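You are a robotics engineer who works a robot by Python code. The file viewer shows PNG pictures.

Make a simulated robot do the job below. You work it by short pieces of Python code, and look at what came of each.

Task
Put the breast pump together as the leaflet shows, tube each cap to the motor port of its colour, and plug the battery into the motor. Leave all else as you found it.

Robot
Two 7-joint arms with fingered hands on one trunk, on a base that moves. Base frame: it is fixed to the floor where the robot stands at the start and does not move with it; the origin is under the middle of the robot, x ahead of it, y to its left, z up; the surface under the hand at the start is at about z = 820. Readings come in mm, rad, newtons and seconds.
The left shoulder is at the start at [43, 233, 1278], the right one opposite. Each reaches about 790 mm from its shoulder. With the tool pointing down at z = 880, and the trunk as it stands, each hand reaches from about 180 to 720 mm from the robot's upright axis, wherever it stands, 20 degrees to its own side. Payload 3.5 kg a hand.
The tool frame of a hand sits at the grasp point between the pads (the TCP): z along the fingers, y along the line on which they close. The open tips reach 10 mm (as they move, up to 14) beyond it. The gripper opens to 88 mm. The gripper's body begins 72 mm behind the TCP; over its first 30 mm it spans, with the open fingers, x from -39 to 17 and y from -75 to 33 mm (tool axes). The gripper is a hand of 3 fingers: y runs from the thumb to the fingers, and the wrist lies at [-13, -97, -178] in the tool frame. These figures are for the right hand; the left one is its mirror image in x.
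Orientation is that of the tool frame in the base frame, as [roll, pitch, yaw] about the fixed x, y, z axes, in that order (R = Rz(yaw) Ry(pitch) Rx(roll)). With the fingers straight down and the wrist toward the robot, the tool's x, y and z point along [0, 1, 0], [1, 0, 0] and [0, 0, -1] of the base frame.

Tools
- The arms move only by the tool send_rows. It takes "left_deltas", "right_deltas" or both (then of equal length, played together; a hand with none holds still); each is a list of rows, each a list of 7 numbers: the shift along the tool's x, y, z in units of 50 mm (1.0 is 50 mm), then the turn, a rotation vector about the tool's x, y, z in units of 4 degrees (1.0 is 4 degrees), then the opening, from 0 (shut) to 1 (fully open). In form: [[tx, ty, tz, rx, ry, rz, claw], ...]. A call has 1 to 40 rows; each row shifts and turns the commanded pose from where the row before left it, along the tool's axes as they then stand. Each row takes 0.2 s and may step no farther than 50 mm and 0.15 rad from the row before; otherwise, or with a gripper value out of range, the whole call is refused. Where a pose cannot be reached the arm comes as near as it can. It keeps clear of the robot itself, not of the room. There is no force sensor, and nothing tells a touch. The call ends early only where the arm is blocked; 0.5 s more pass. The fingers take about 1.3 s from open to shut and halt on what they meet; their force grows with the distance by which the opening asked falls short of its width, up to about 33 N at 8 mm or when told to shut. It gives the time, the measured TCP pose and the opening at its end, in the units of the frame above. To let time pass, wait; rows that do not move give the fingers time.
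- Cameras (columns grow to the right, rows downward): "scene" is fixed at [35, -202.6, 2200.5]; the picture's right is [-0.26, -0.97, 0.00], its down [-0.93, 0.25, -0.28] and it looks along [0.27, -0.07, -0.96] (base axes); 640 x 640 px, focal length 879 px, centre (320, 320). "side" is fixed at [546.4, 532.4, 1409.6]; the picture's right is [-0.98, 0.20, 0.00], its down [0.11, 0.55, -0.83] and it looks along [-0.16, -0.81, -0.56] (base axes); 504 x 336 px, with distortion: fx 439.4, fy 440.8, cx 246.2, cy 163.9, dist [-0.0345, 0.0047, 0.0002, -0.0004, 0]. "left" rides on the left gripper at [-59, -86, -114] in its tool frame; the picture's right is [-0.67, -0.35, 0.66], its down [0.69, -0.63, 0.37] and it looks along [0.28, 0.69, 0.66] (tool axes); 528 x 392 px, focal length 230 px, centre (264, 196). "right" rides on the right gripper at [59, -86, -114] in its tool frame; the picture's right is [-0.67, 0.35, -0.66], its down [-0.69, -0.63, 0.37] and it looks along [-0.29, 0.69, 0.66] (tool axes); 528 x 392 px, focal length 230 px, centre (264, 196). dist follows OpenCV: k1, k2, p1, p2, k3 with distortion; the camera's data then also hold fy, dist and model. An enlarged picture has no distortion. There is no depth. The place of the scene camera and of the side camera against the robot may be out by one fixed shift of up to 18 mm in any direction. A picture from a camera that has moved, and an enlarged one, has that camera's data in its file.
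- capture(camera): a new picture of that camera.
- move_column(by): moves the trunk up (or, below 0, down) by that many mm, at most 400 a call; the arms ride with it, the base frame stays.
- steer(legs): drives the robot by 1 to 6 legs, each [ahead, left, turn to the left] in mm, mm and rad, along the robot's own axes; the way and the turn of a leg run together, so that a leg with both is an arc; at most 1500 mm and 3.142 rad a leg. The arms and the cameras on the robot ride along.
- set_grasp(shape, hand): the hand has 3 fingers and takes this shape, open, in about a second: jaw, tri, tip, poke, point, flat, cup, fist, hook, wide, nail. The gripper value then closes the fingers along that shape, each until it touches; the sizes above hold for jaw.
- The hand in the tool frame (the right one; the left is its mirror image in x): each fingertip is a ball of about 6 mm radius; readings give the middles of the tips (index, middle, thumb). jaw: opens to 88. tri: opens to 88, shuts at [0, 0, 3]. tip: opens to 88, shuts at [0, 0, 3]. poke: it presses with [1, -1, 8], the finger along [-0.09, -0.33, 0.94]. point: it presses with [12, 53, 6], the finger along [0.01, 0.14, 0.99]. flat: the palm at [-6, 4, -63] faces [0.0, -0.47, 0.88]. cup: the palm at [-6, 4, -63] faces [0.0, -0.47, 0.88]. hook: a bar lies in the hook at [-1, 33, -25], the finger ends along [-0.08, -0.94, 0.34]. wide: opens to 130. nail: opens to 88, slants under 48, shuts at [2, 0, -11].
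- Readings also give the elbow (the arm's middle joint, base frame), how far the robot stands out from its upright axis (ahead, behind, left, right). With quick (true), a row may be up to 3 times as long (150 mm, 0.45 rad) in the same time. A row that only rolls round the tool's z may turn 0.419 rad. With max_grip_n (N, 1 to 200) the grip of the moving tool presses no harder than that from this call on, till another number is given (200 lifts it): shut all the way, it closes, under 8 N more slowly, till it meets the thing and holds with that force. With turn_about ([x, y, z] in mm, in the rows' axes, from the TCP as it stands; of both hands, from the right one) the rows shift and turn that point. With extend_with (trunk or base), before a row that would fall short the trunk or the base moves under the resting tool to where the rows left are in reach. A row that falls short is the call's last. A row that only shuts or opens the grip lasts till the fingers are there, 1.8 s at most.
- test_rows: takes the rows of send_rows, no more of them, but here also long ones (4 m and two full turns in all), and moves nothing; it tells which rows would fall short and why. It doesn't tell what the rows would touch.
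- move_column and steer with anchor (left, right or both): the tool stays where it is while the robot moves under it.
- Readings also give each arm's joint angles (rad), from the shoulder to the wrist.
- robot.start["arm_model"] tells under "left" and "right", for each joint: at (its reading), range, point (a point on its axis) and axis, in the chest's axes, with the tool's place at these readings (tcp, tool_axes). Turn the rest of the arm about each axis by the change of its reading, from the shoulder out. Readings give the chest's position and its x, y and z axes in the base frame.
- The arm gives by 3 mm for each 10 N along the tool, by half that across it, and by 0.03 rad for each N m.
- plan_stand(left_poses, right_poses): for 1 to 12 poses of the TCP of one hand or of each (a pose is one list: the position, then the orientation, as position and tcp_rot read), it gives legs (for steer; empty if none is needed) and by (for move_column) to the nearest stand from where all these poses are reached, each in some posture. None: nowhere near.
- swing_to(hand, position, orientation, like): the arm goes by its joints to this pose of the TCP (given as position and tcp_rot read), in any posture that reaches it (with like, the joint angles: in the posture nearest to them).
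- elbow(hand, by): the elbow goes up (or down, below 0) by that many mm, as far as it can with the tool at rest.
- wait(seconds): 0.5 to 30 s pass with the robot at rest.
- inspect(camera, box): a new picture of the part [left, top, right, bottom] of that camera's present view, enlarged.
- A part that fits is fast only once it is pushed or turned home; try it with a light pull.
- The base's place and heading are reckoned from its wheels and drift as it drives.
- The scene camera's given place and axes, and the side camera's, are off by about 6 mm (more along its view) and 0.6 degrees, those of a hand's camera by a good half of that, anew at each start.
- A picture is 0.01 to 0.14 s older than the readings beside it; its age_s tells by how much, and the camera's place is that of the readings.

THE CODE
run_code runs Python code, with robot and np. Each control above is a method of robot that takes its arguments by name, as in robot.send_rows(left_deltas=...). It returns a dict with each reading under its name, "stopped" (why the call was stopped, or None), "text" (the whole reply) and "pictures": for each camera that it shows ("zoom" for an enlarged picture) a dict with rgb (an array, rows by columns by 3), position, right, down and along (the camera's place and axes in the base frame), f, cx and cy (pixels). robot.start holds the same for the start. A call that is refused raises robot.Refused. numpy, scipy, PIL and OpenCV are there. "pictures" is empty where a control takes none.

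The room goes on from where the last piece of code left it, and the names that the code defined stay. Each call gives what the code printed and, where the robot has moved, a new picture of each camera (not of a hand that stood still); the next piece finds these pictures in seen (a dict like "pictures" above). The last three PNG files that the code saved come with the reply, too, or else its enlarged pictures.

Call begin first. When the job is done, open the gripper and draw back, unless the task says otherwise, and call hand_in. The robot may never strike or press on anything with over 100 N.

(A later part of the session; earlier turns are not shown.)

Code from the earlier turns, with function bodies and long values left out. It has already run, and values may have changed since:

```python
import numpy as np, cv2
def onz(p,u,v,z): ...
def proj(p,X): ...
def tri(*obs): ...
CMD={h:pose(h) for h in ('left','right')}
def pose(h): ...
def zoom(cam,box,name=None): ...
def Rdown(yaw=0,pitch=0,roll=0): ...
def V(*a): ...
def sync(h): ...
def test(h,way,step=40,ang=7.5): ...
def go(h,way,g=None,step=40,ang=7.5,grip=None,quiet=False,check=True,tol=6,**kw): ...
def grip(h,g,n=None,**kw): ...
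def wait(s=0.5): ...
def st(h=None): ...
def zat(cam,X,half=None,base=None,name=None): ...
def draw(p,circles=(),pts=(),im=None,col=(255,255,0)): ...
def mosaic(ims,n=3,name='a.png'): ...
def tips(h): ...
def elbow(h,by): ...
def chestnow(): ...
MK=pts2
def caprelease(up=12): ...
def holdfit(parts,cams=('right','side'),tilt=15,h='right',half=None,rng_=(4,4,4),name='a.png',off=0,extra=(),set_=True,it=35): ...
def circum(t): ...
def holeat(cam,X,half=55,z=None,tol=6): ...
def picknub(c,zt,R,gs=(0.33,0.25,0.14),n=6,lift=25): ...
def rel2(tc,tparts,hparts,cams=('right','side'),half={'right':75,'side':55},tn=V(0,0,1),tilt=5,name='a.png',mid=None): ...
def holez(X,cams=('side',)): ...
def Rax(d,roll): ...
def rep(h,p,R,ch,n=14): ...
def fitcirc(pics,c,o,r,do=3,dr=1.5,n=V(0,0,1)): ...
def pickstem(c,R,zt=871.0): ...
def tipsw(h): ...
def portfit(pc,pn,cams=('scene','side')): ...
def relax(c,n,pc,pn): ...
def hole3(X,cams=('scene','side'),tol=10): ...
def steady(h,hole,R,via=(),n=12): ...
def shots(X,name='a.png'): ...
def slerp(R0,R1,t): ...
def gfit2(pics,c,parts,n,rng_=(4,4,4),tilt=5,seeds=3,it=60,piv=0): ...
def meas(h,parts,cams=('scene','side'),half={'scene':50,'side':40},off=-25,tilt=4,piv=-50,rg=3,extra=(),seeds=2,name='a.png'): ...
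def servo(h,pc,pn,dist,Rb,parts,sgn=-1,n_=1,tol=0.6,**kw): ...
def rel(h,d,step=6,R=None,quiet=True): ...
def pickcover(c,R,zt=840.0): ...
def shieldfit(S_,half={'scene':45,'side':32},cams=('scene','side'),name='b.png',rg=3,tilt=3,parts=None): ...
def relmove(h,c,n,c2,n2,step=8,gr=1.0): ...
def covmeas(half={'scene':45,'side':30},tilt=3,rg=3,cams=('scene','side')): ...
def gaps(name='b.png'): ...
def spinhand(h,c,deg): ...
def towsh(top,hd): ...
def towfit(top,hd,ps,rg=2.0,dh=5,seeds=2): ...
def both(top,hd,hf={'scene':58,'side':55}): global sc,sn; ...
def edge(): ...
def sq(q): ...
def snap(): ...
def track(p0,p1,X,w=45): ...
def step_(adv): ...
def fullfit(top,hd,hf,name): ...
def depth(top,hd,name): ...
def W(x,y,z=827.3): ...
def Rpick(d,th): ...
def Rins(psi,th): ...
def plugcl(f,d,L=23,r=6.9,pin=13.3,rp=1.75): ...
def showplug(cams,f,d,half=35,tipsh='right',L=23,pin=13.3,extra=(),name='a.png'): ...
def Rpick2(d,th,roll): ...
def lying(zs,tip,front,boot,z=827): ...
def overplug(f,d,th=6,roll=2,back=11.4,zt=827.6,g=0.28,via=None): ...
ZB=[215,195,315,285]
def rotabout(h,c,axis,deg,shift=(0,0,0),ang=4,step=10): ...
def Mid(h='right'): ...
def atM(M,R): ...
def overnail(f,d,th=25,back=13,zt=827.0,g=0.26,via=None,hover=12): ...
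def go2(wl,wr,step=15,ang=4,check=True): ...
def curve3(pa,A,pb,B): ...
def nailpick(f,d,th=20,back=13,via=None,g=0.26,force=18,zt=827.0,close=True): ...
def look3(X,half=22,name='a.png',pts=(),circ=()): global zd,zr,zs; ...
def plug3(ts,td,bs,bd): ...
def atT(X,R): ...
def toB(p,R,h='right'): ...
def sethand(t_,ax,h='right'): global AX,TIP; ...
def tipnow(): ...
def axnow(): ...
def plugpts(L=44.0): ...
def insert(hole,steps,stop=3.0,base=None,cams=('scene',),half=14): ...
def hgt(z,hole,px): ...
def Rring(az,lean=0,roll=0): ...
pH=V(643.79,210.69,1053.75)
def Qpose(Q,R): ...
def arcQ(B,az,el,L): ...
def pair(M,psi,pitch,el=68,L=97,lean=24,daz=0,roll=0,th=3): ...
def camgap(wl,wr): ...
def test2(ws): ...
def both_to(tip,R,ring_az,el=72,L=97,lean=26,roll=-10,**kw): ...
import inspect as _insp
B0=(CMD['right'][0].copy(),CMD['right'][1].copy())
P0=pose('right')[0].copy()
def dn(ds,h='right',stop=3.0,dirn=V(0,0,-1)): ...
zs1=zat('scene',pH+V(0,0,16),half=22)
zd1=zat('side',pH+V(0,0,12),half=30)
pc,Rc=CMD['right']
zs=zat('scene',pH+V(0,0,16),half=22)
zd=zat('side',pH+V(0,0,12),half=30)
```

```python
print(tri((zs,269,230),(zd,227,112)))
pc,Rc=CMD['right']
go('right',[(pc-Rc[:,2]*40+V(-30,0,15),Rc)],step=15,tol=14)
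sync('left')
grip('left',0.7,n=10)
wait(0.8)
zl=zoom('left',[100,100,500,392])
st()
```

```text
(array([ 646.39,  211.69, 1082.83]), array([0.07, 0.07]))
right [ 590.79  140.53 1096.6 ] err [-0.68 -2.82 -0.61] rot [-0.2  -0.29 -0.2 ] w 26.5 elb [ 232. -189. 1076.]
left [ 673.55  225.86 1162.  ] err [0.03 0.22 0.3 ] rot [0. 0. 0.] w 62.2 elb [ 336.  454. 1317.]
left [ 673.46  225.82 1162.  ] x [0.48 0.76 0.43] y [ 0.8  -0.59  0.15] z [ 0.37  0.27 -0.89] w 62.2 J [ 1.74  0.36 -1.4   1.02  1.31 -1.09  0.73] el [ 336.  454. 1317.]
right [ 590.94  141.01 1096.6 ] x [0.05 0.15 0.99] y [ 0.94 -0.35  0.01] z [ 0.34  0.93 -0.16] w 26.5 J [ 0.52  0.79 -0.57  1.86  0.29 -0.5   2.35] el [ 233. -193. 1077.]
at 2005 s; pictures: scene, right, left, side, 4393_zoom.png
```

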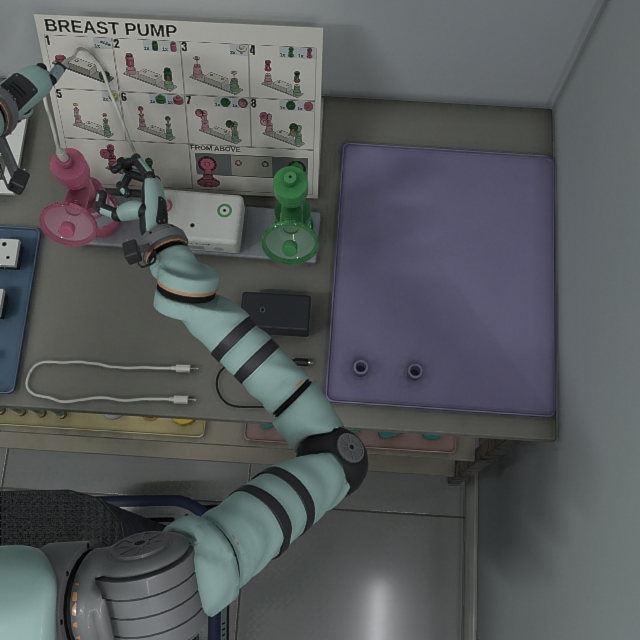

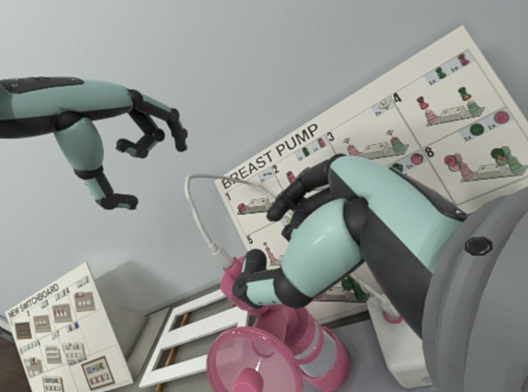

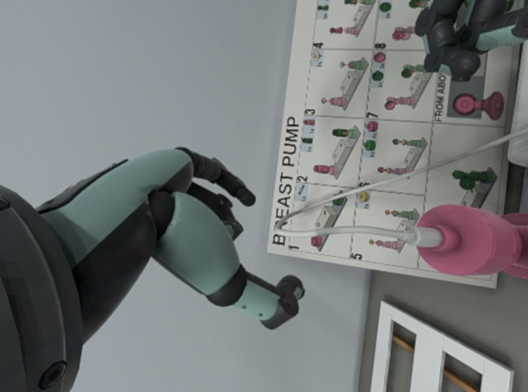

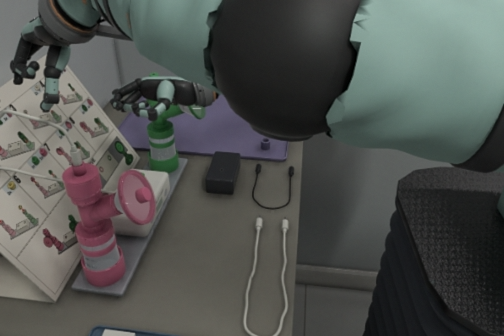

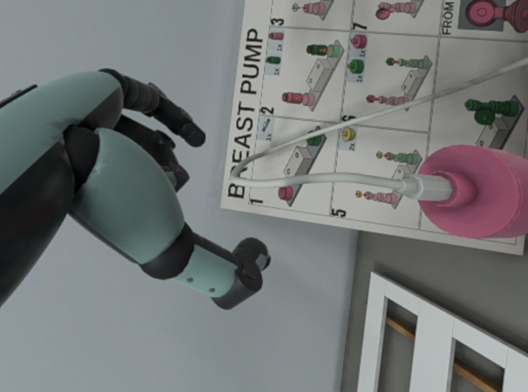

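```python
pl,Rl=CMD['left']
wl=[(pl+V(-20,15,35),Rl),(V(560,340,1200),slerp(Rl,Rdown(10),0.3)),(V(400,500,1120),Rdown(10)),(V(330,560,1000),Rdown(10))]
print(test('left',wl))
sync('right')
pr,Rr=CMD['right']
wr=[(V(500,110,1085),slerp(Rr,Rdown(0),0.3)),(V(430,60,1020),Rdown(0)),(V(420,-20,980),Rdown(0))]
print(test('right',wr))
```

```text
every row is in reach
every row is in reach
at 2005 s; pictures: scene, side
```

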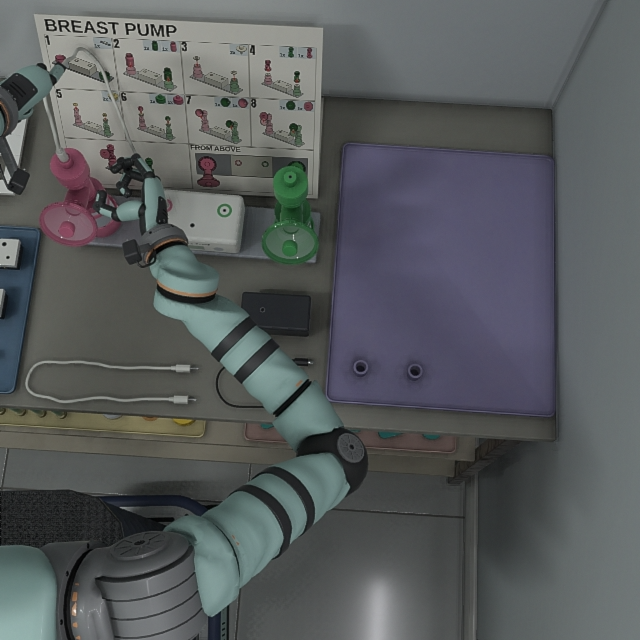

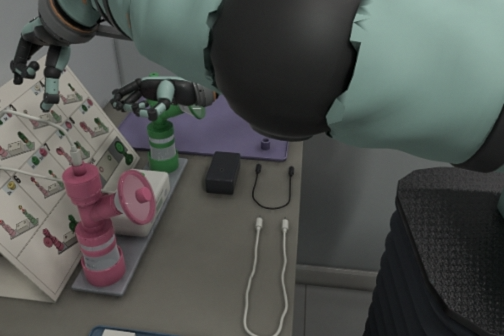

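```python
go('left',wl,step=35,tol=14)
go('right',wr[:1],step=25,ang=5,tol=14)
st()
go('right',wr[1:],step=25,ang=5,tol=14)
wait(0.5); st()
zs=zat('scene',V(400,50,827),half=30)
zt=zat('scene',V(640,30,882),half=50)
```

```text
left [331.06 558.71 998.  ] err [ 1.06 -1.29 -2.  ] rot [ 0.15 -0.18  0.17] w 62.2 elb [  99.  744. 1347.]
right [ 499.71  111.9  1086.5 ] err [-0.29  1.9   1.5 ] rot [-0.17  0.08  0.3 ] w 27.0 elb [ 216. -265. 1170.]
left [330.94 558.46 998.2 ] x [-0.18  0.98  0.  ] y [0.98 0.18 0.01] z [ 0.01  0.   -1.  ] w 62.2 J [ 1.6   1.67 -2.12  2.51  0.7  -1.09  2.05] el [ 100.  743. 1349.]
right [ 499.71  111.9  1086.5 ] x [0.09 0.55 0.83] y [ 0.97 -0.24  0.06] z [ 0.23  0.8  -0.55] w 27.0 J [ 0.58  1.19 -0.73  2.24  0.59 -0.83  2.32] el [ 216. -265. 1170.]
right [420.85 -19.81 980.9 ] err [0.85 0.19 0.9 ] rot [0.17 0.09 0.2 ] w 27.0 elb [ 209. -284. 1244.]
left [331.01 558.27 998.3 ] x [-0.18  0.98  0.  ] y [0.98 0.18 0.01] z [ 0.01  0.   -1.  ] w 62.2 J [ 1.6   1.67 -2.12  2.5   0.7  -1.08  2.05] el [  99.  743. 1349.]
right [420.78 -19.62 981.1 ] x [-0.  1.  0.] y [ 1.  0. -0.] z [-0.  0. -1.] w 27.0 J [ 0.78  1.44 -1.12  2.38  0.96 -1.37  1.86] el [ 208. -284. 1243.]
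at 2016 s; pictures: scene, right, left, side, 4406_zoom.png, 4408_zoom.png
```

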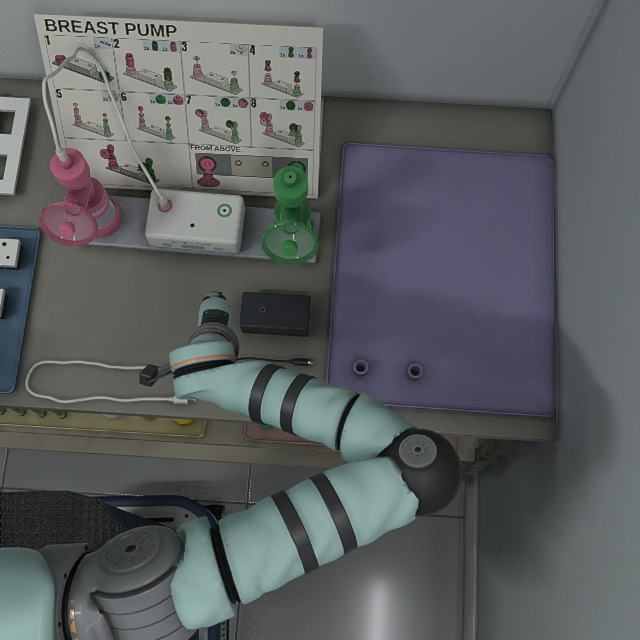

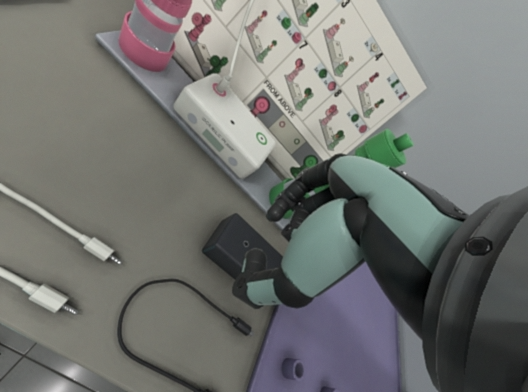

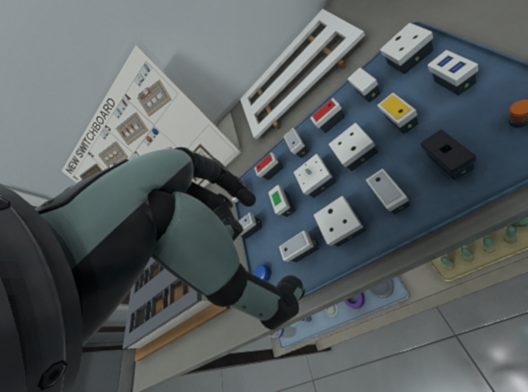

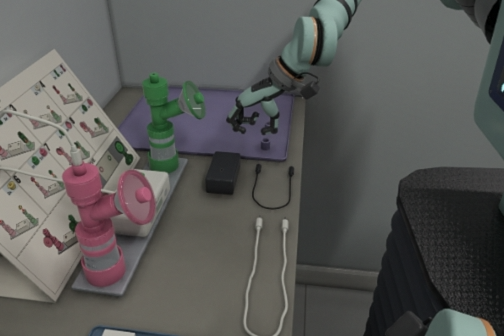

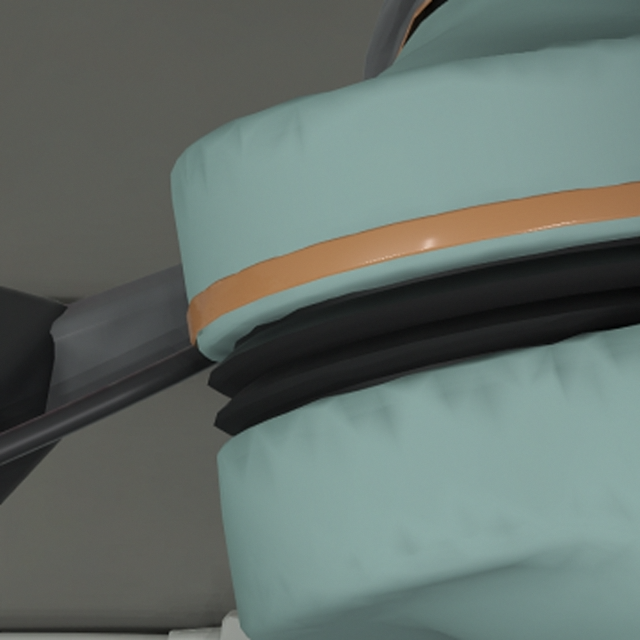

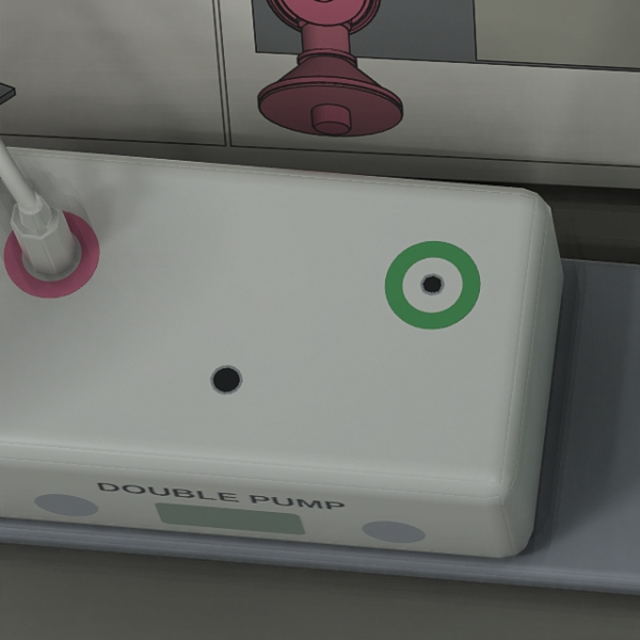

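```python
gp=onz(zt,432.5,284.5,882.2); mj=onz(zt,226.5,379.5,882.2)
print(gp,mj,MK)
MK['gp']=gp; MK['mj']=mj
f=V(400.2,38.1,827); d=V(0,-1,0)
zd=zat('side',V(375,50,827),half=45); zr=zat('right',V(400,50,827),half=35)
for z in (zd,zr): print([np.round(proj(z,x),0) for x in (f+d*11.55,f,f-d*23,f-d*30.6)])
import dis
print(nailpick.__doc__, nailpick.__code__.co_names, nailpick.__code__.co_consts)
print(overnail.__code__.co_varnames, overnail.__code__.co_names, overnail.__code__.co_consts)
```

```text
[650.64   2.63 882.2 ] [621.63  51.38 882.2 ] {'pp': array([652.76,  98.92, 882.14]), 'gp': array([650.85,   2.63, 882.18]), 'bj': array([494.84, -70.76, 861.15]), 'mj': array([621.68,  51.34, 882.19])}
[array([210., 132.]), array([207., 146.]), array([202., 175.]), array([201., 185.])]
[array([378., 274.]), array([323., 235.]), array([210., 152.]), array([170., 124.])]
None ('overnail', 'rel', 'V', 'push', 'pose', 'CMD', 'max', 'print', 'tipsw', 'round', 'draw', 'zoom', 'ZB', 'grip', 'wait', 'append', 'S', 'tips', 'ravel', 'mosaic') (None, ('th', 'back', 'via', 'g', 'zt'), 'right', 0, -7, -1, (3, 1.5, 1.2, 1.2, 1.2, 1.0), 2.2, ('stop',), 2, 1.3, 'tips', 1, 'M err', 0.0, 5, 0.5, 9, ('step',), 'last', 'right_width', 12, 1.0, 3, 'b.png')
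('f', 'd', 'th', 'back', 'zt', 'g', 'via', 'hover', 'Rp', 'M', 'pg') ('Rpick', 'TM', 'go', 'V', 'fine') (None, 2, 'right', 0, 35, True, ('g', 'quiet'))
at 2016 s; pictures: 4411_zoom.png, 4413_zoom.png
```

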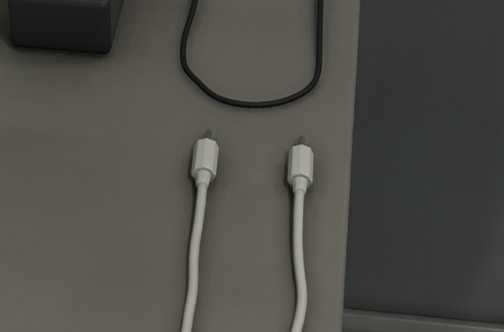

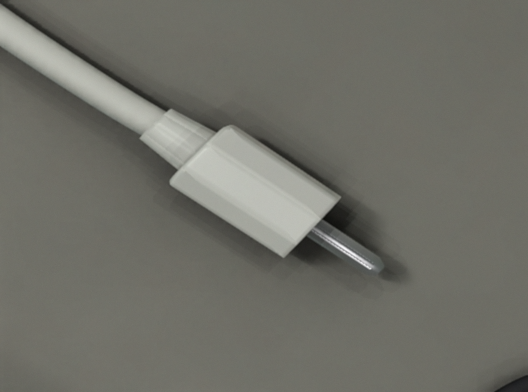

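```python
f=V(400.2,38.5,827); d=V(0,-1,0)
nailpick(f,d,th=20,back=13,via=[],force=14)
st(); print(tips('right'))
zd=zat('side',V(390,50,835),half=35)
```

```text
fine right [402.91  46.62 828.9 ] err [ 1.71  0.76 -0.45] rot [ 0.12 -0.19  0.21] elb [ 264. -175. 1096.]
meas [402.7   44.21 819.2 ] lag 0.3 side [-0.2  -2.41  0.  ] rot [0. 0. 0.] w 22.2 tipz [ -9.1 -40.2 -11. ]
meas [401.97  46.29 818.  ] lag 0.6 side [-0.94 -0.34  0.  ] rot [0. 0. 0.] w 22.2 tipz [ -9.1 -40.2 -11. ]
meas [401.45  45.36 818.2 ] lag 2.0 side [-1.46 -1.26  0.  ] rot [ 0.   -0.11  0.04] w 22.3 tipz [ -9.1 -40.2 -11. ]
meas [401.37  45.86 817.7 ] lag 2.7 side [-1.53 -0.76  0.  ] rot [ 0.   -0.11  0.04] w 23.0 tipz [-11.  -40.2 -11. ]
tips [array([419.1,  51.4, 827.6]), array([398. ,  52.7, 857.6]), array([382.9,  50.3, 828.5])] M err [-0.5 -0.   0.1]
right [400.96  46.14 817.8 ] err [-1.95 -0.48  1.4 ] rot [ 0.   -0.11  0.04] w 10.9 elb [ 263. -173. 1095.]
8.9 [  3.3   8.5 -10.5  -6.5  -3.  -46.5   1.5 -13.3 -11.7]
right [401.39  46.72 826.  ] err [-1.52  0.1   0.6 ] rot [0. 0. 0.] w 8.8 elb [ 265. -173. 1096.]
12 8.9 [  3.3   9.4 -10.8  -6.6  -2.8 -46.8   2.1 -12.2 -12. ]
right [401.35  46.81 825.9 ] err [-1.55  0.19  0.5 ] rot [0. 0. 0.] w 7.4 elb [ 265. -173. 1096.]
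14 7.4 [  2.7   7.7  -9.8  -6.7  -2.7 -49.3   1.3 -12.4 -12.4]
left [331.12 558.84 998.  ] x [-0.18  0.98  0.  ] y [0.98 0.18 0.01] z [ 0.01  0.   -1.  ] w 62.2 J [ 1.6   1.67 -2.12  2.51  0.7  -1.09  2.04] el [ 101.  747. 1346.]
right [401.35  46.81 825.9 ] x [-0.    0.94 -0.34] y [1. 0. 0.] z [ 0.   -0.34 -0.94] w 7.4 J [ 0.73  0.81 -1.43  2.    0.76 -1.95  2.12] el [ 265. -173. 1096.]
[[  2.7   7.7  -9.8]
 [ -6.7  -2.7 -49.3]
 [  1.3 -12.4 -12.4]]
at 2028 s; pictures: scene, right, side, b.png
```

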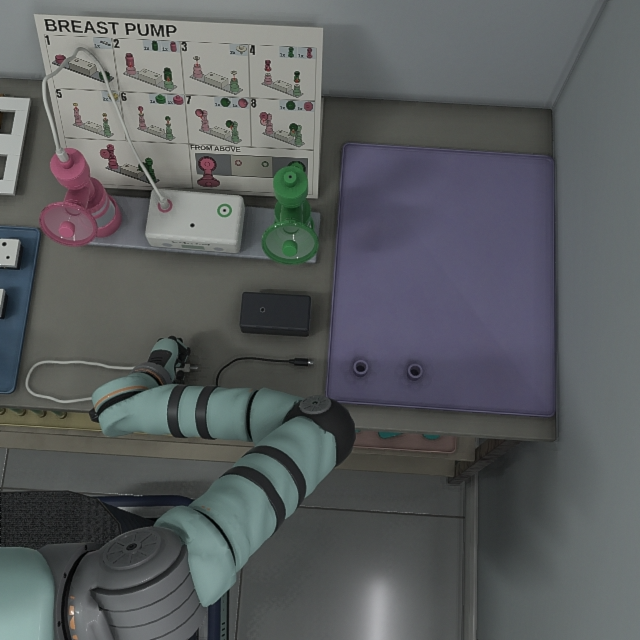

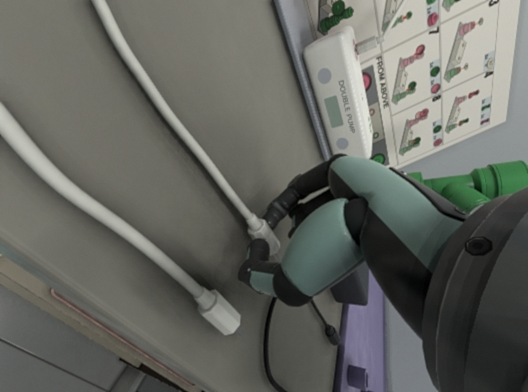

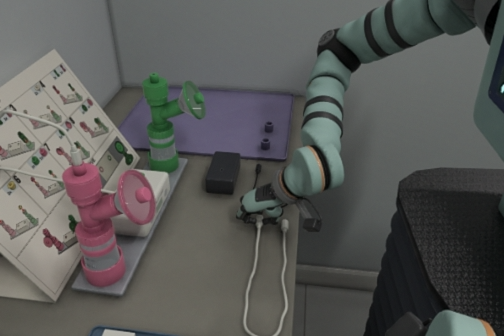

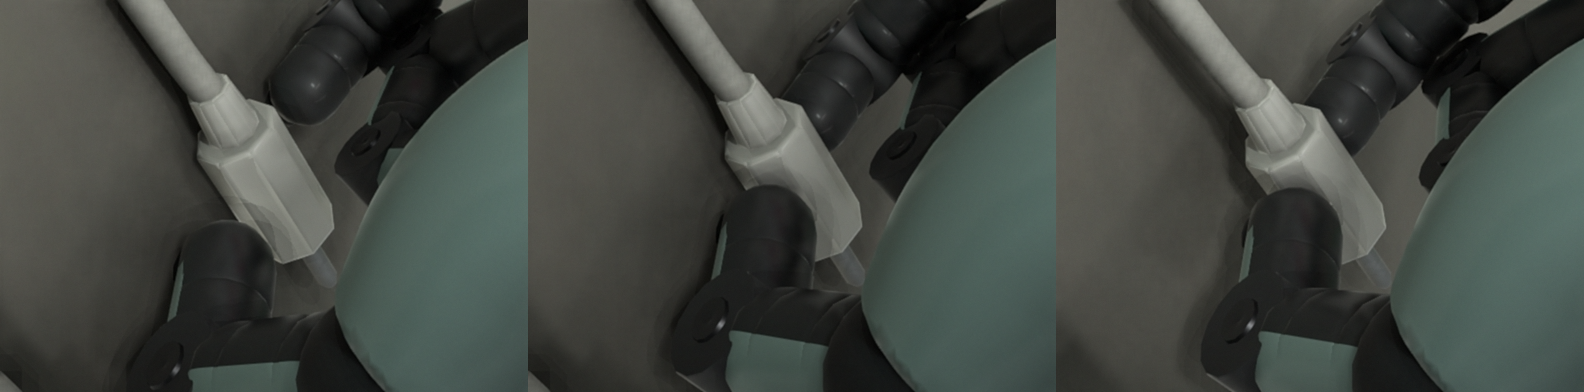

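```python
T_=tips('right'); tm=(T_[0]+T_[2])/2
sync('right')
p0,Ra=CMD['right']; M0=p0+Ra@tm
Rb=Rins(20,20)
M1=V(520,35,945)
way=[]
for s in (0.15,0.35,0.55,0.75,1.0):
    M=M0+(M1-M0)*s; M[2]=M0[2]+(M1[2]-M0[2])*min(1,s*1.25)
    way.append(atM(M,slerp(Ra,Rb,s)))
print(way[0]); print(test('right',way))
go('right',way[:2],step=12,ang=4,tol=12)
z1=zoom('right',ZB)
st()
```

```text
(array([420.25,  45.85, 845.81]), array([[ 0.17,  0.98,  0.11],
       [ 0.98, -0.15, -0.15],
       [-0.13,  0.13, -0.98]]))
every row is in reach
right [446.99  42.69 873.4 ] err [ 1.11 -1.78  0.32] rot [-0.46  0.18 -0.26] w 7.5 elb [ 236. -211. 1101.]
left [331.06 558.71 998.1 ] x [-0.18  0.98  0.  ] y [0.98 0.18 0.01] z [ 0.01  0.   -1.  ] w 62.2 J [ 1.6   1.67 -2.12  2.51  0.7  -1.09  2.04] el [ 101.  746. 1346.]
right [446.99  42.69 873.4 ] x [0.35 0.92 0.17] y [ 0.89 -0.38  0.23] z [ 0.28  0.07 -0.96] w 7.5 J [ 0.6   0.93 -1.26  2.09  0.45 -1.77  2.54] el [ 236. -211. 1101.]
at 2031 s; pictures: scene, right, side, 4441_zoom.png
```

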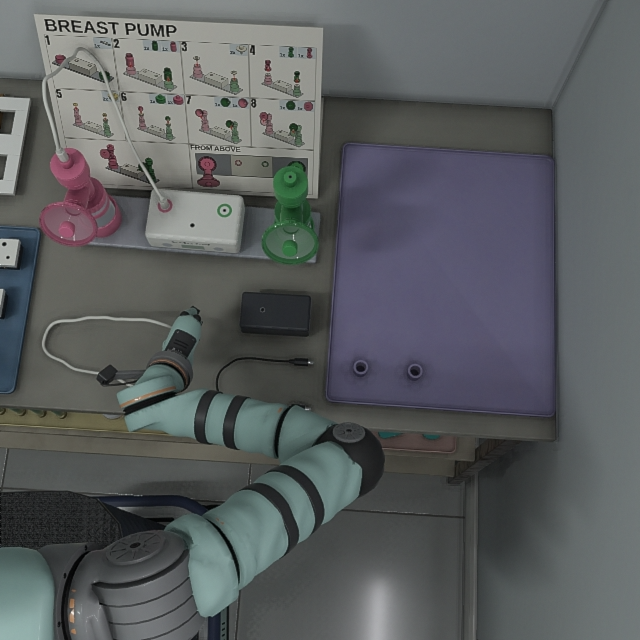

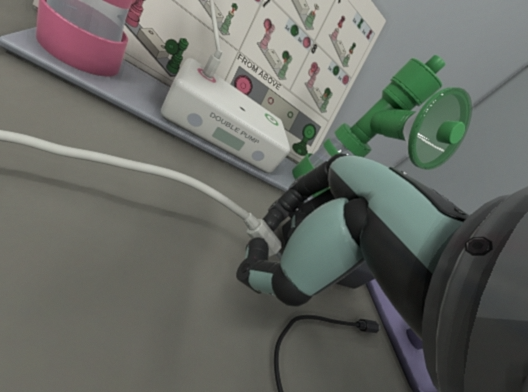

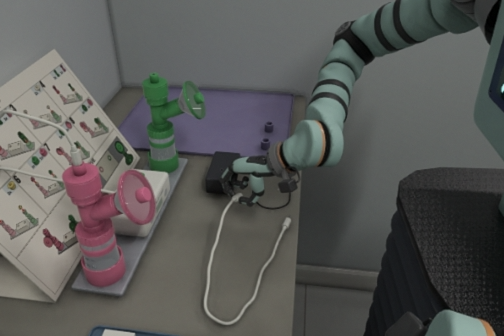

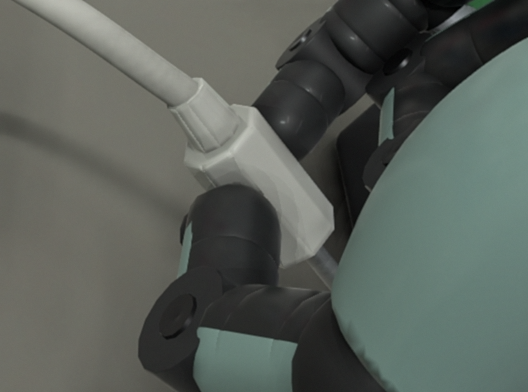

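```python
go('right',way[2:],step=12,ang=4,tol=12)
wait(0.5)
z1=zoom('right',ZB)
st(); print(tips('right'))
zs=zat('scene',M1+V(0,0,-5),half=24); zd=zat('side',M1+V(0,0,-5),half=30)
```

```text
right [530.63  34.38 939.  ] err [ 0.66 -1.75 -0.32] rot [ 0.01  0.11 -0.25] w 8.0 elb [ 117. -118.  983.]
left [331.09 558.93 998.  ] x [-0.18  0.98  0.  ] y [0.98 0.18 0.01] z [ 0.01  0.   -1.  ] w 62.2 J [ 1.6   1.67 -2.12  2.5   0.7  -1.08  2.05] el [ 101.  746. 1346.]
right [530.63  34.06 939.  ] x [0.32 0.12 0.94] y [ 0.34 -0.94 -0.  ] z [ 0.88  0.32 -0.34] w 8.0 J [ 0.12  0.42 -0.56  1.87 -0.42 -1.35  3.03] el [ 117. -118.  983.]
[[  2.5   8.1 -10.8]
 [ -6.7  -2.7 -49.3]
 [  2.  -13.  -12.4]]
at 2039 s; pictures: scene, right, side, 4446_zoom.png, 4448_zoom.png, 4450_zoom.png
```

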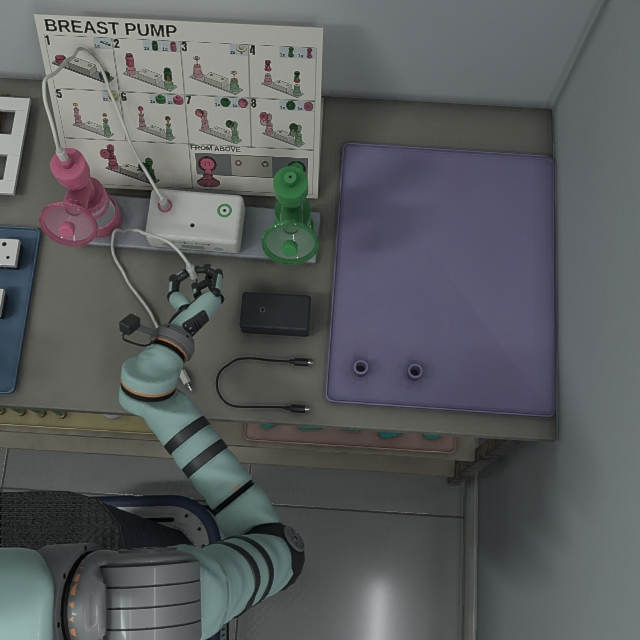

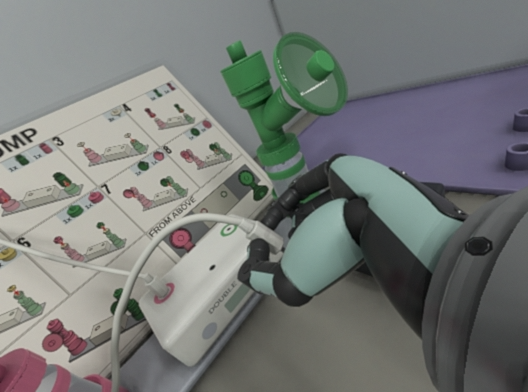

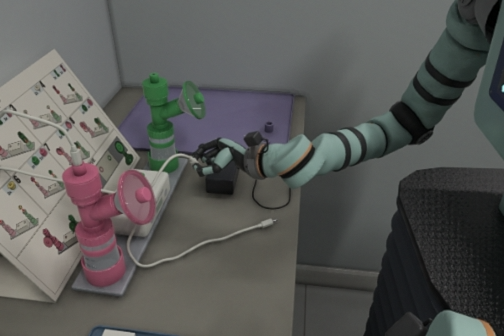

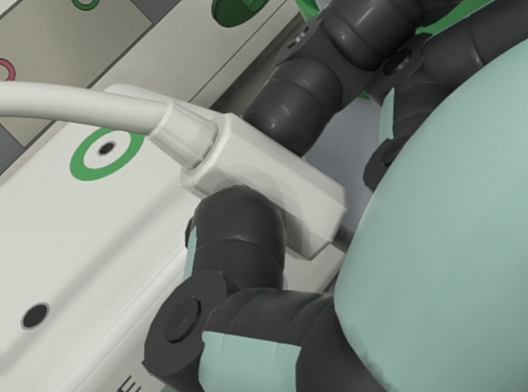

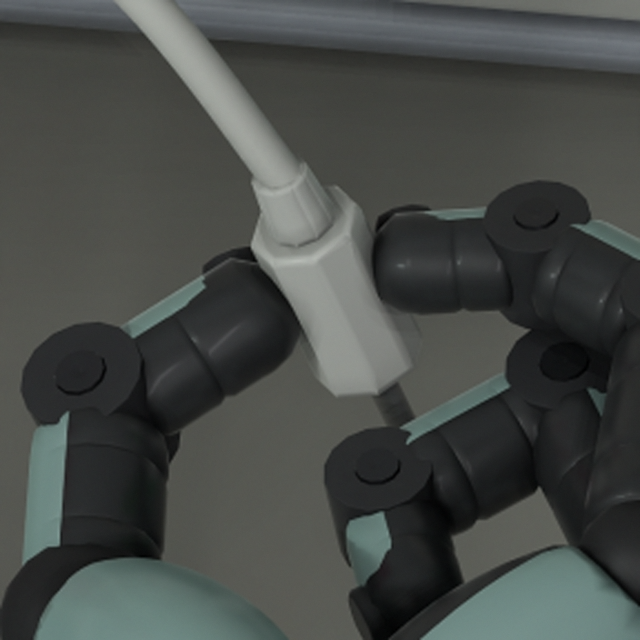

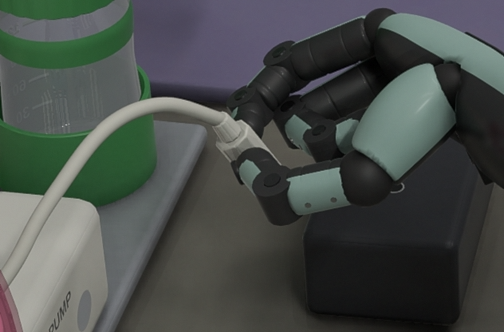

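```python
bt=tri((zs,278,176),(zd,226,122),(z1,160,116)); print(bt)
fc=tri((zs,369,358),(z1,322,228)); print(fc)
ax=fc[0]-bt[0]; print(np.linalg.norm(ax)); ax/=np.linalg.norm(ax)
pr,Rr=pose('right'); at=Rr.T@ax
print(ax, at, np.degrees(np.arctan2(at[2],-at[0])), Rr.T@(bt[0]+ax*43.9-pr), Rr.T@(bt[0]-pr))
print(robot.start['arm_model']['right']['range'])
zb=zat('side',V(480,130,880),half=130)
```

```text
(array([528.79,  37.61, 959.54]), array([0.94, 1.26, 0.45]))
(array([518.53,  29.81, 931.66]), array([0.02, 0.02]))
30.707815121743565
[-0.33 -0.25 -0.91] [-0.99  0.13 -0.06] -3.639797394223688 [-24.37   1.57 -10.34] [19.09 -3.99 -7.58]
[[-1.15192, 2.96706], [-0.40143, 2.56563], [-2.56563, 2.56563], [0.03491, 2.51327], [-2.86234, 2.86234], [-2.86234, 2.86234], [-3.00197, 3.00197]]
at 2044 s; pictures: 4453_zoom.png
```

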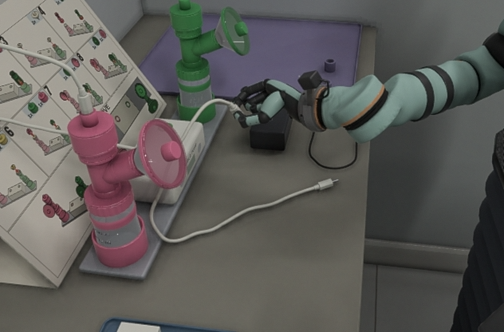

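```python
sethand(bt[0]+ax*43.9,ax)
sync('right')
for psi in (20,30,38):
    for th in (0,6):
        Rn=Rins(psi,th)
        w=[atT(V(560,20,915),Rn),atT(gp+V(0,0,18),Rn),atT(gp+V(0,0,-5),Rn)]
        print(psi,th,test('right',w))
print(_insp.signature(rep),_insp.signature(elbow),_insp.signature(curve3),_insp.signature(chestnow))
```

```text
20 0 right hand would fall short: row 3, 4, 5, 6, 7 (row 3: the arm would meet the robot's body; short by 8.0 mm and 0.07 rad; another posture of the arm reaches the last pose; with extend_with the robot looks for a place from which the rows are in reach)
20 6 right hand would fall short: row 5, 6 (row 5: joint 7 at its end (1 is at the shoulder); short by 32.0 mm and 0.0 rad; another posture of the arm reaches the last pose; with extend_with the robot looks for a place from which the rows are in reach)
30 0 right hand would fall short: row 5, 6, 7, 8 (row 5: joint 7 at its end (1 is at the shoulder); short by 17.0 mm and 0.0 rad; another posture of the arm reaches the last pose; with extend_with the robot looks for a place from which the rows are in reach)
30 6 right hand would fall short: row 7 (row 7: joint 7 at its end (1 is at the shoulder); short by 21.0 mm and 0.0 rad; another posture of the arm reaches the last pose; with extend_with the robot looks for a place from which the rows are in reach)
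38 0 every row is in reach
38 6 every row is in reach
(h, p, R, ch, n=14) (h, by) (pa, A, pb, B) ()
at 2050 s; pictures: scene, side
```

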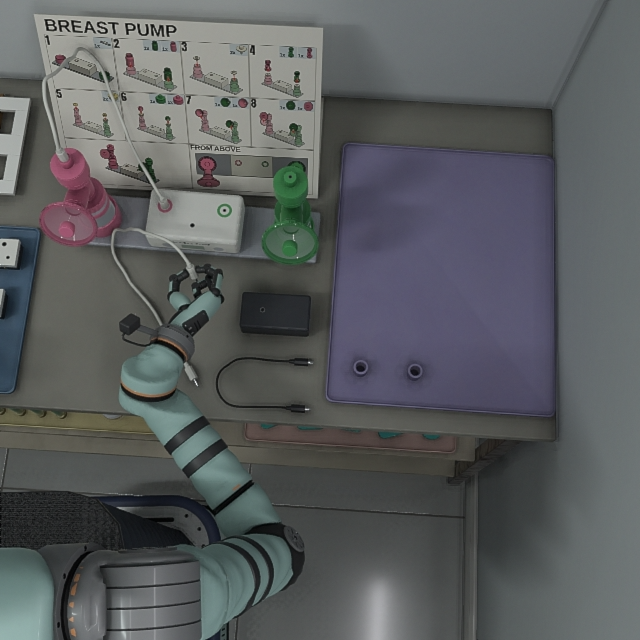

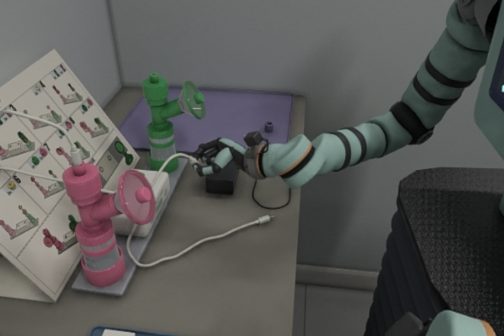

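```python
pr,Rr=pose('right')
zs=zat('scene',pr+Rr@V(0,10,-55),half=75)
pts=[pr+Rr@V(0,y,z) for y in (20,40,60) for z in (0,-20,-40,-60,-80,-100)]
im=draw(zs,pts=pts)
from PIL import Image
Image.fromarray(np.asarray(im)).save('a.png')
zg=zat('side',V(635,-110,900),half=70)
print([np.round(proj(zg,V(635,-110,900)+V(r_,0,0)),0) for r_ in (-35,-30,0,30,35)])
Image.fromarray(zg['rgb']).save('b.png')
```

```text
[array([289., 169.]), array([284., 169.]), array([253., 166.]), array([222., 164.]), array([216., 164.])]
at 2053 s; pictures: a.png, b.png
```

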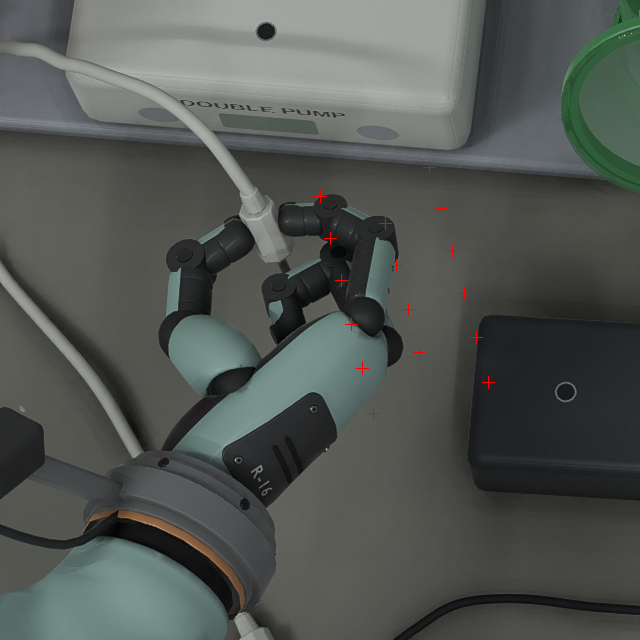

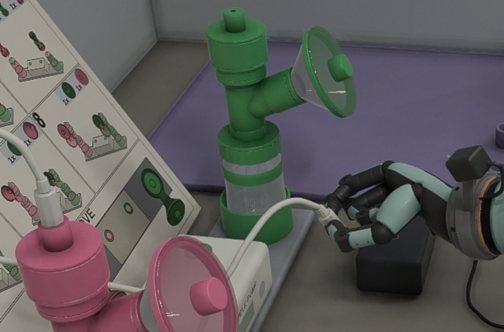

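```python
w=[atT(V(545,20,920),Rins(32,14)),atT(V(600,8,912),Rins(38,6))]
go('right',w,step=12,ang=3,tol=12)
z1=zoom('right',ZB)
st(); print(tips('right'))
X=V(600,8,935)
zs=zat('scene',X,half=26); zd=zat('side',X,half=32)
```

```text
right [606.65  19.43 935.5 ] err [-1.26  0.61  0.04] rot [-0.27  0.23  0.2 ] w 6.7 elb [ 136. -105.  980.]
left [330.97 558.68 998.1 ] x [-0.18  0.98  0.  ] y [0.98 0.18 0.01] z [ 0.01  0.   -1.  ] w 62.2 J [ 1.6   1.67 -2.12  2.51  0.7  -1.09  2.05] el [ 101.  746. 1346.]
right [606.65  19.43 935.5 ] x [0.09 0.07 0.99] y [ 0.62 -0.79  0.  ] z [ 0.78  0.61 -0.11] w 6.7 J [ 0.17  0.35 -0.26  1.5  -0.93 -0.4   3.03] el [ 136. -105.  980.]
[[  2.6   7.8 -10. ]
 [ -6.7  -2.7 -49.3]
 [  1.9 -11.5 -12.5]]
at 2059 s; pictures: scene, right, side, 4467_zoom.png, 4469_zoom.png, 4471_zoom.png
```

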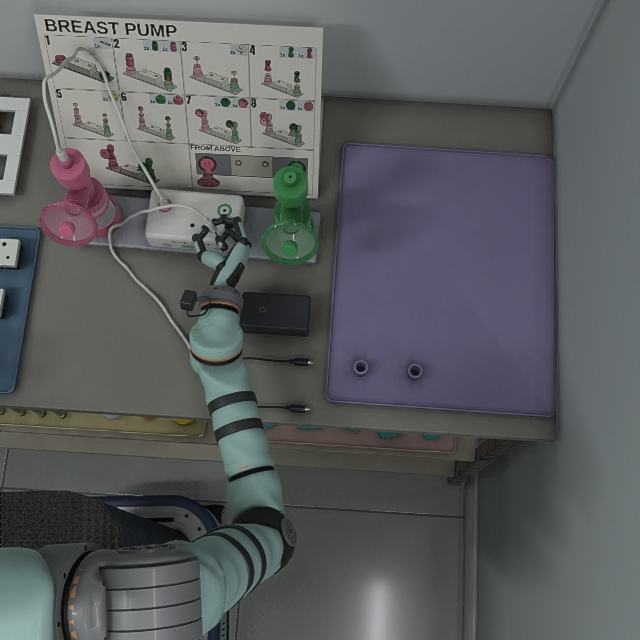

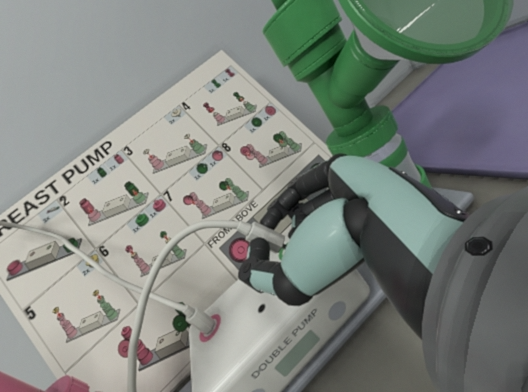

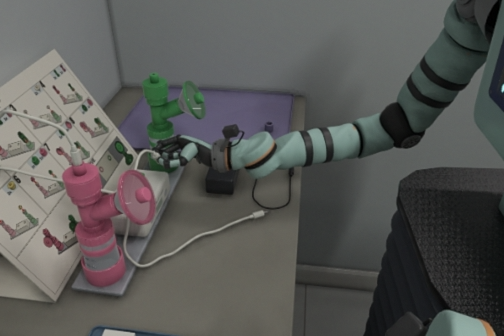

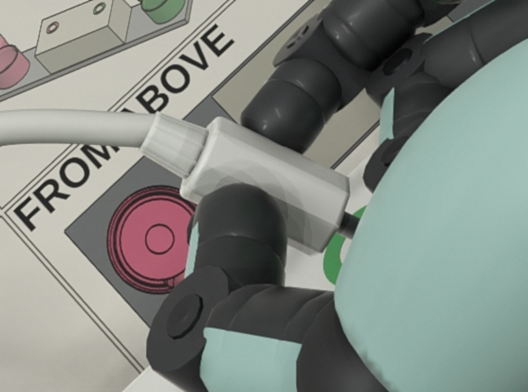

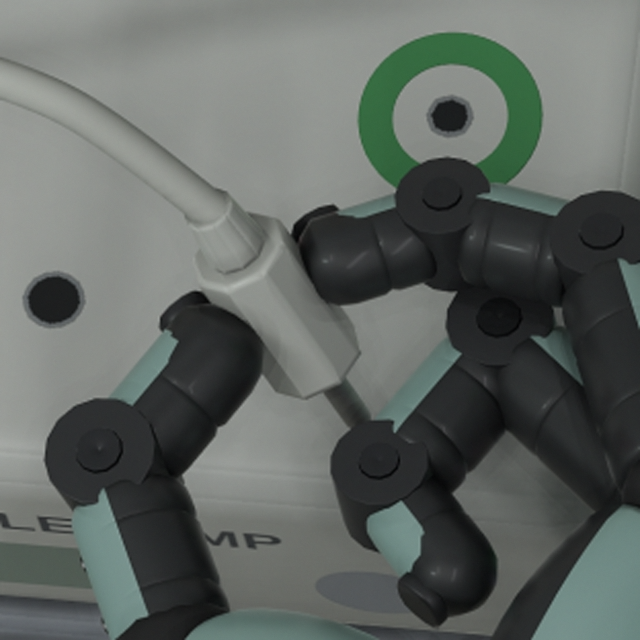

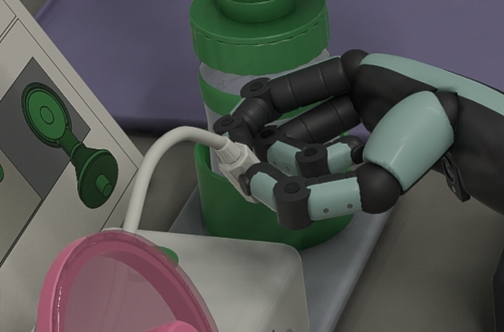

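```python
grip('right',0,n=10)
w=[atT(V(545,10,920),Rins(38,14)),atT(V(495,0,925),Rins(42,20))]
go('right',w,step=15,ang=4,tol=12)
z1=zoom('right',ZB)
st(); print(tips('right'))
X=V(530,80,920)
zs=zat('scene',X,half=120); zd=zat('side',X,half=110)
```

```text
right [606.62  19.52 935.5 ] err [-1.29  0.7   0.04] rot [-0.31  0.2   0.26] w 7.6 elb [ 136. -105.  980.]
right [504.77  15.19 944.6 ] err [-1.3   0.3  -0.04] rot [ 0.17 -0.02 -0.32] w 7.8 elb [  56. -158.  993.]
left [330.78 558.61 998.  ] x [-0.18  0.98  0.  ] y [0.98 0.18 0.01] z [ 0.01  0.   -1.  ] w 62.2 J [ 1.59  1.67 -2.13  2.5   0.7  -1.08  2.05] el [ 100.  744. 1350.]
right [504.77  15.19 944.6 ] x [0.26 0.22 0.94] y [ 0.67 -0.75 -0.  ] z [ 0.7   0.63 -0.34] w 7.8 J [-0.09  0.51 -0.31  1.99 -0.27 -0.69  2.46] el [  56. -158.  993.]
[[  2.9   8.3 -11.2]
 [ -7.3  -2.6 -47.9]
 [  2.7 -12.4 -10.8]]
at 2066 s; pictures: scene, right, side, 4476_zoom.png, 4478_zoom.png, 4480_zoom.png
```

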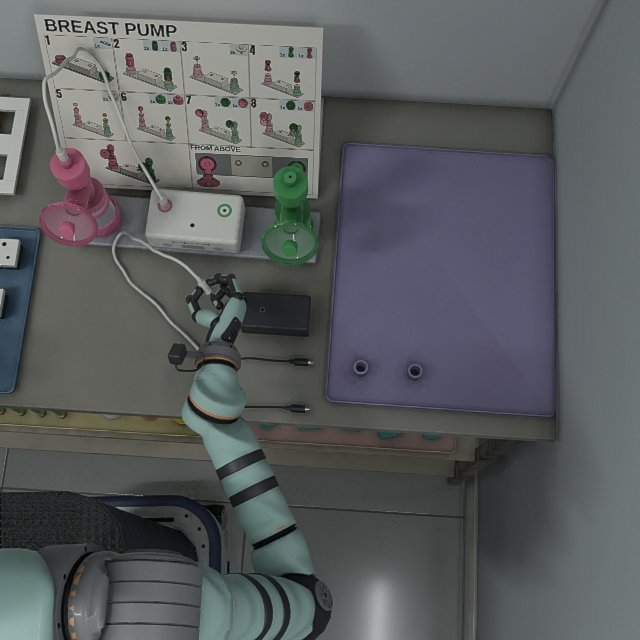

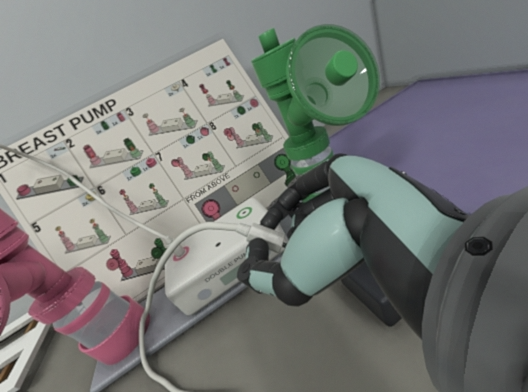

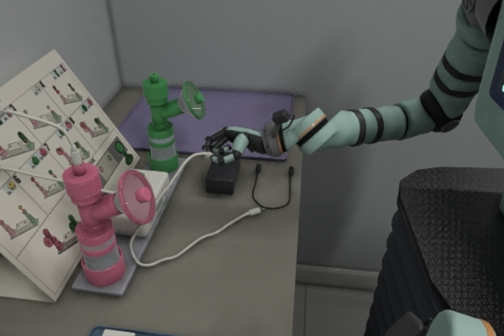

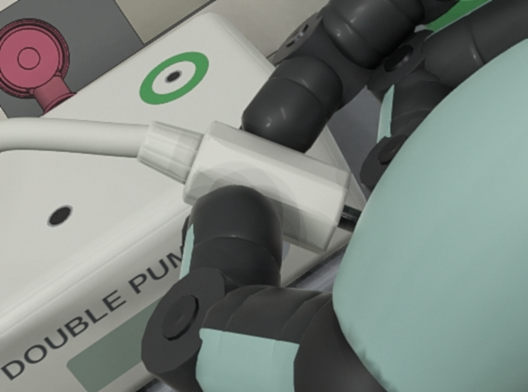

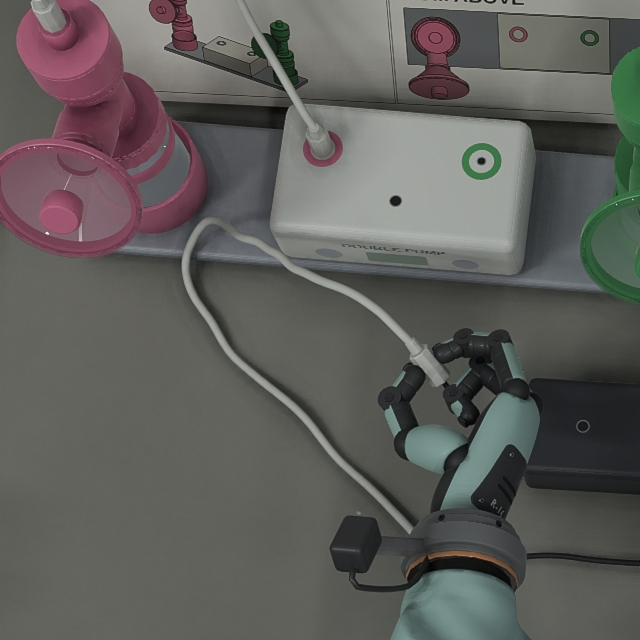

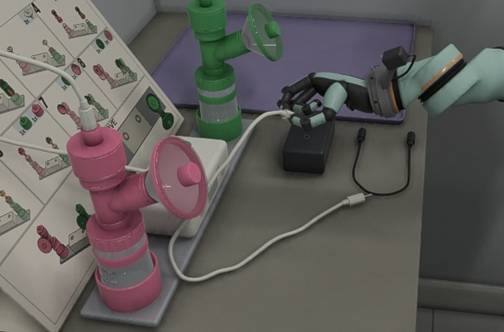

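```python
A=[(415,348),(395,325),(370,303),(345,288),(320,278),(297,270),(280,256),(262,244),(240,238),(225,226),(210,220),(195,235),(186,260),(192,295)]
Bp=[(286,114),(270,113),(258,120),(248,135),(240,150),(228,168),(215,185),(205,198),(190,215),(178,232),(171,252),(176,270),(190,280),(215,272)]
C=curve3(zs,A,zd,Bp)
print(C if not isinstance(C,np.ndarray) else np.round(C,1))
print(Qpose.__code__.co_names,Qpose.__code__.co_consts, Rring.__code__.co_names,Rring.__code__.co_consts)
print(Qpose(V(0,0,0),np.eye(3)))
for az in (58,70,90):
    for lean in (0,15,26):
        R_=Rring(az,lean,-10); print(az,lean,np.round(R_.T,2).tolist())
```

```text
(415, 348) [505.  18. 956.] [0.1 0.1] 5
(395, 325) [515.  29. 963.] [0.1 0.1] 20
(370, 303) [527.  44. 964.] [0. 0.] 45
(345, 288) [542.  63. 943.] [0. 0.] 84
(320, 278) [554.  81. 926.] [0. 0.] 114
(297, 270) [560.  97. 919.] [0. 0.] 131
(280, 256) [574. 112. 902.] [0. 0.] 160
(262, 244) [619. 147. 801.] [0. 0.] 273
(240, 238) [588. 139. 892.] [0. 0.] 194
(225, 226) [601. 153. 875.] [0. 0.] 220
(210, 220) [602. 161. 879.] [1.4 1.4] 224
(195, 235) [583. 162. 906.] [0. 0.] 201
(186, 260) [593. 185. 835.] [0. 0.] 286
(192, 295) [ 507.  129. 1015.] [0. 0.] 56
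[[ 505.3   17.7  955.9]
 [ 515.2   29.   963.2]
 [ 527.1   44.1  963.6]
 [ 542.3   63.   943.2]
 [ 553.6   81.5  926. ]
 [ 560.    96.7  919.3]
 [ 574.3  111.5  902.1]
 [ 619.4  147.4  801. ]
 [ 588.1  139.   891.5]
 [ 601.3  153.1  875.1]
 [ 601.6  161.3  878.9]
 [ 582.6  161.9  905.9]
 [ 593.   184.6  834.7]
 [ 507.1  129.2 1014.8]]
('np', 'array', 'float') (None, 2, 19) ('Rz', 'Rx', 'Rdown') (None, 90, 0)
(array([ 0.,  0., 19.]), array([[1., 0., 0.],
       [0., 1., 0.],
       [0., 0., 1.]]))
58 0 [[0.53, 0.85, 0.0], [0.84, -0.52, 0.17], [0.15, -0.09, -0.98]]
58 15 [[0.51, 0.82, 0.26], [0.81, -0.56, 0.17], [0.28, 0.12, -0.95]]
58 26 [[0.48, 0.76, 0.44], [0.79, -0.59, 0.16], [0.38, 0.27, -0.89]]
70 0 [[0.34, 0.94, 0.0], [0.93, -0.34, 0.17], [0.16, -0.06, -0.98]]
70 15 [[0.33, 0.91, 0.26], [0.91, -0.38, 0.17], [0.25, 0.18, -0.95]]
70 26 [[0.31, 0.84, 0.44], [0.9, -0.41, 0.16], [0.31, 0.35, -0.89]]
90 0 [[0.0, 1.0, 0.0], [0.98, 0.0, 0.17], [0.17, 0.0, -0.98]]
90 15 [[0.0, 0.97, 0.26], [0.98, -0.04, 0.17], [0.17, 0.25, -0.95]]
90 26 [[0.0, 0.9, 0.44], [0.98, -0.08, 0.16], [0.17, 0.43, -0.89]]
at 2066 s; pictures: none, as the robot has not moved
```

```python
sync('left')
RL=Rring(58,5,-10)
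wl=[(V(380,430,1090),slerp(CMD['left'][1],RL,0.4)),(V(470,180,1085),RL),(V(530,95,1020),RL),(V(552,83,975),RL)]
print(test('left',wl+[(V(559,83,905),RL)]))
for az,ln in ((58,26),(70,15),(90,15)):
    R_=Rring(az,ln,-10)
    print(az,ln,test('left',wl+[(V(559,83,905),RL),(V(560,70,1030),R_),(V(620,55,1030),R_),(V(630,40,990),R_)]))
print([round(camgap(w_,pose('right'))) for w_ in wl])
```

```text
every row is in reach
58 26 left hand would fall short: row 26, 27, 28 (row 26: the arm would meet the robot's body; short by 18.0 mm and 0.0 rad; no clear posture reaches the last pose from here; it does with the base 71.0 mm ahead and -71.0 to the left; with extend_with the robot looks for a place from which the rows are in reach)
70 15 left hand would fall short: row 26, 27, 28 (row 26: the arm would meet the robot's body; short by 27.0 mm and 0.0 rad; no clear posture reaches the last pose from here; it does with the base 71.0 mm ahead and -71.0 to the left; with extend_with the robot looks for a place from which the rows are in reach)
90 15 left hand would fall short: row 25, 26, 27, 28, 29 (row 25: the arm would meet the robot's body; short by 19.0 mm and 0.087 rad; no clear posture reaches the last pose from here; it does with the base 0.0 mm ahead and -100.0 to the left and the trunk moved by -150.0; with extend_with the robot looks for a place from which the rows are in reach)
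[405, 212, 105, 80]
at 2066 s; pictures: scene, side
```

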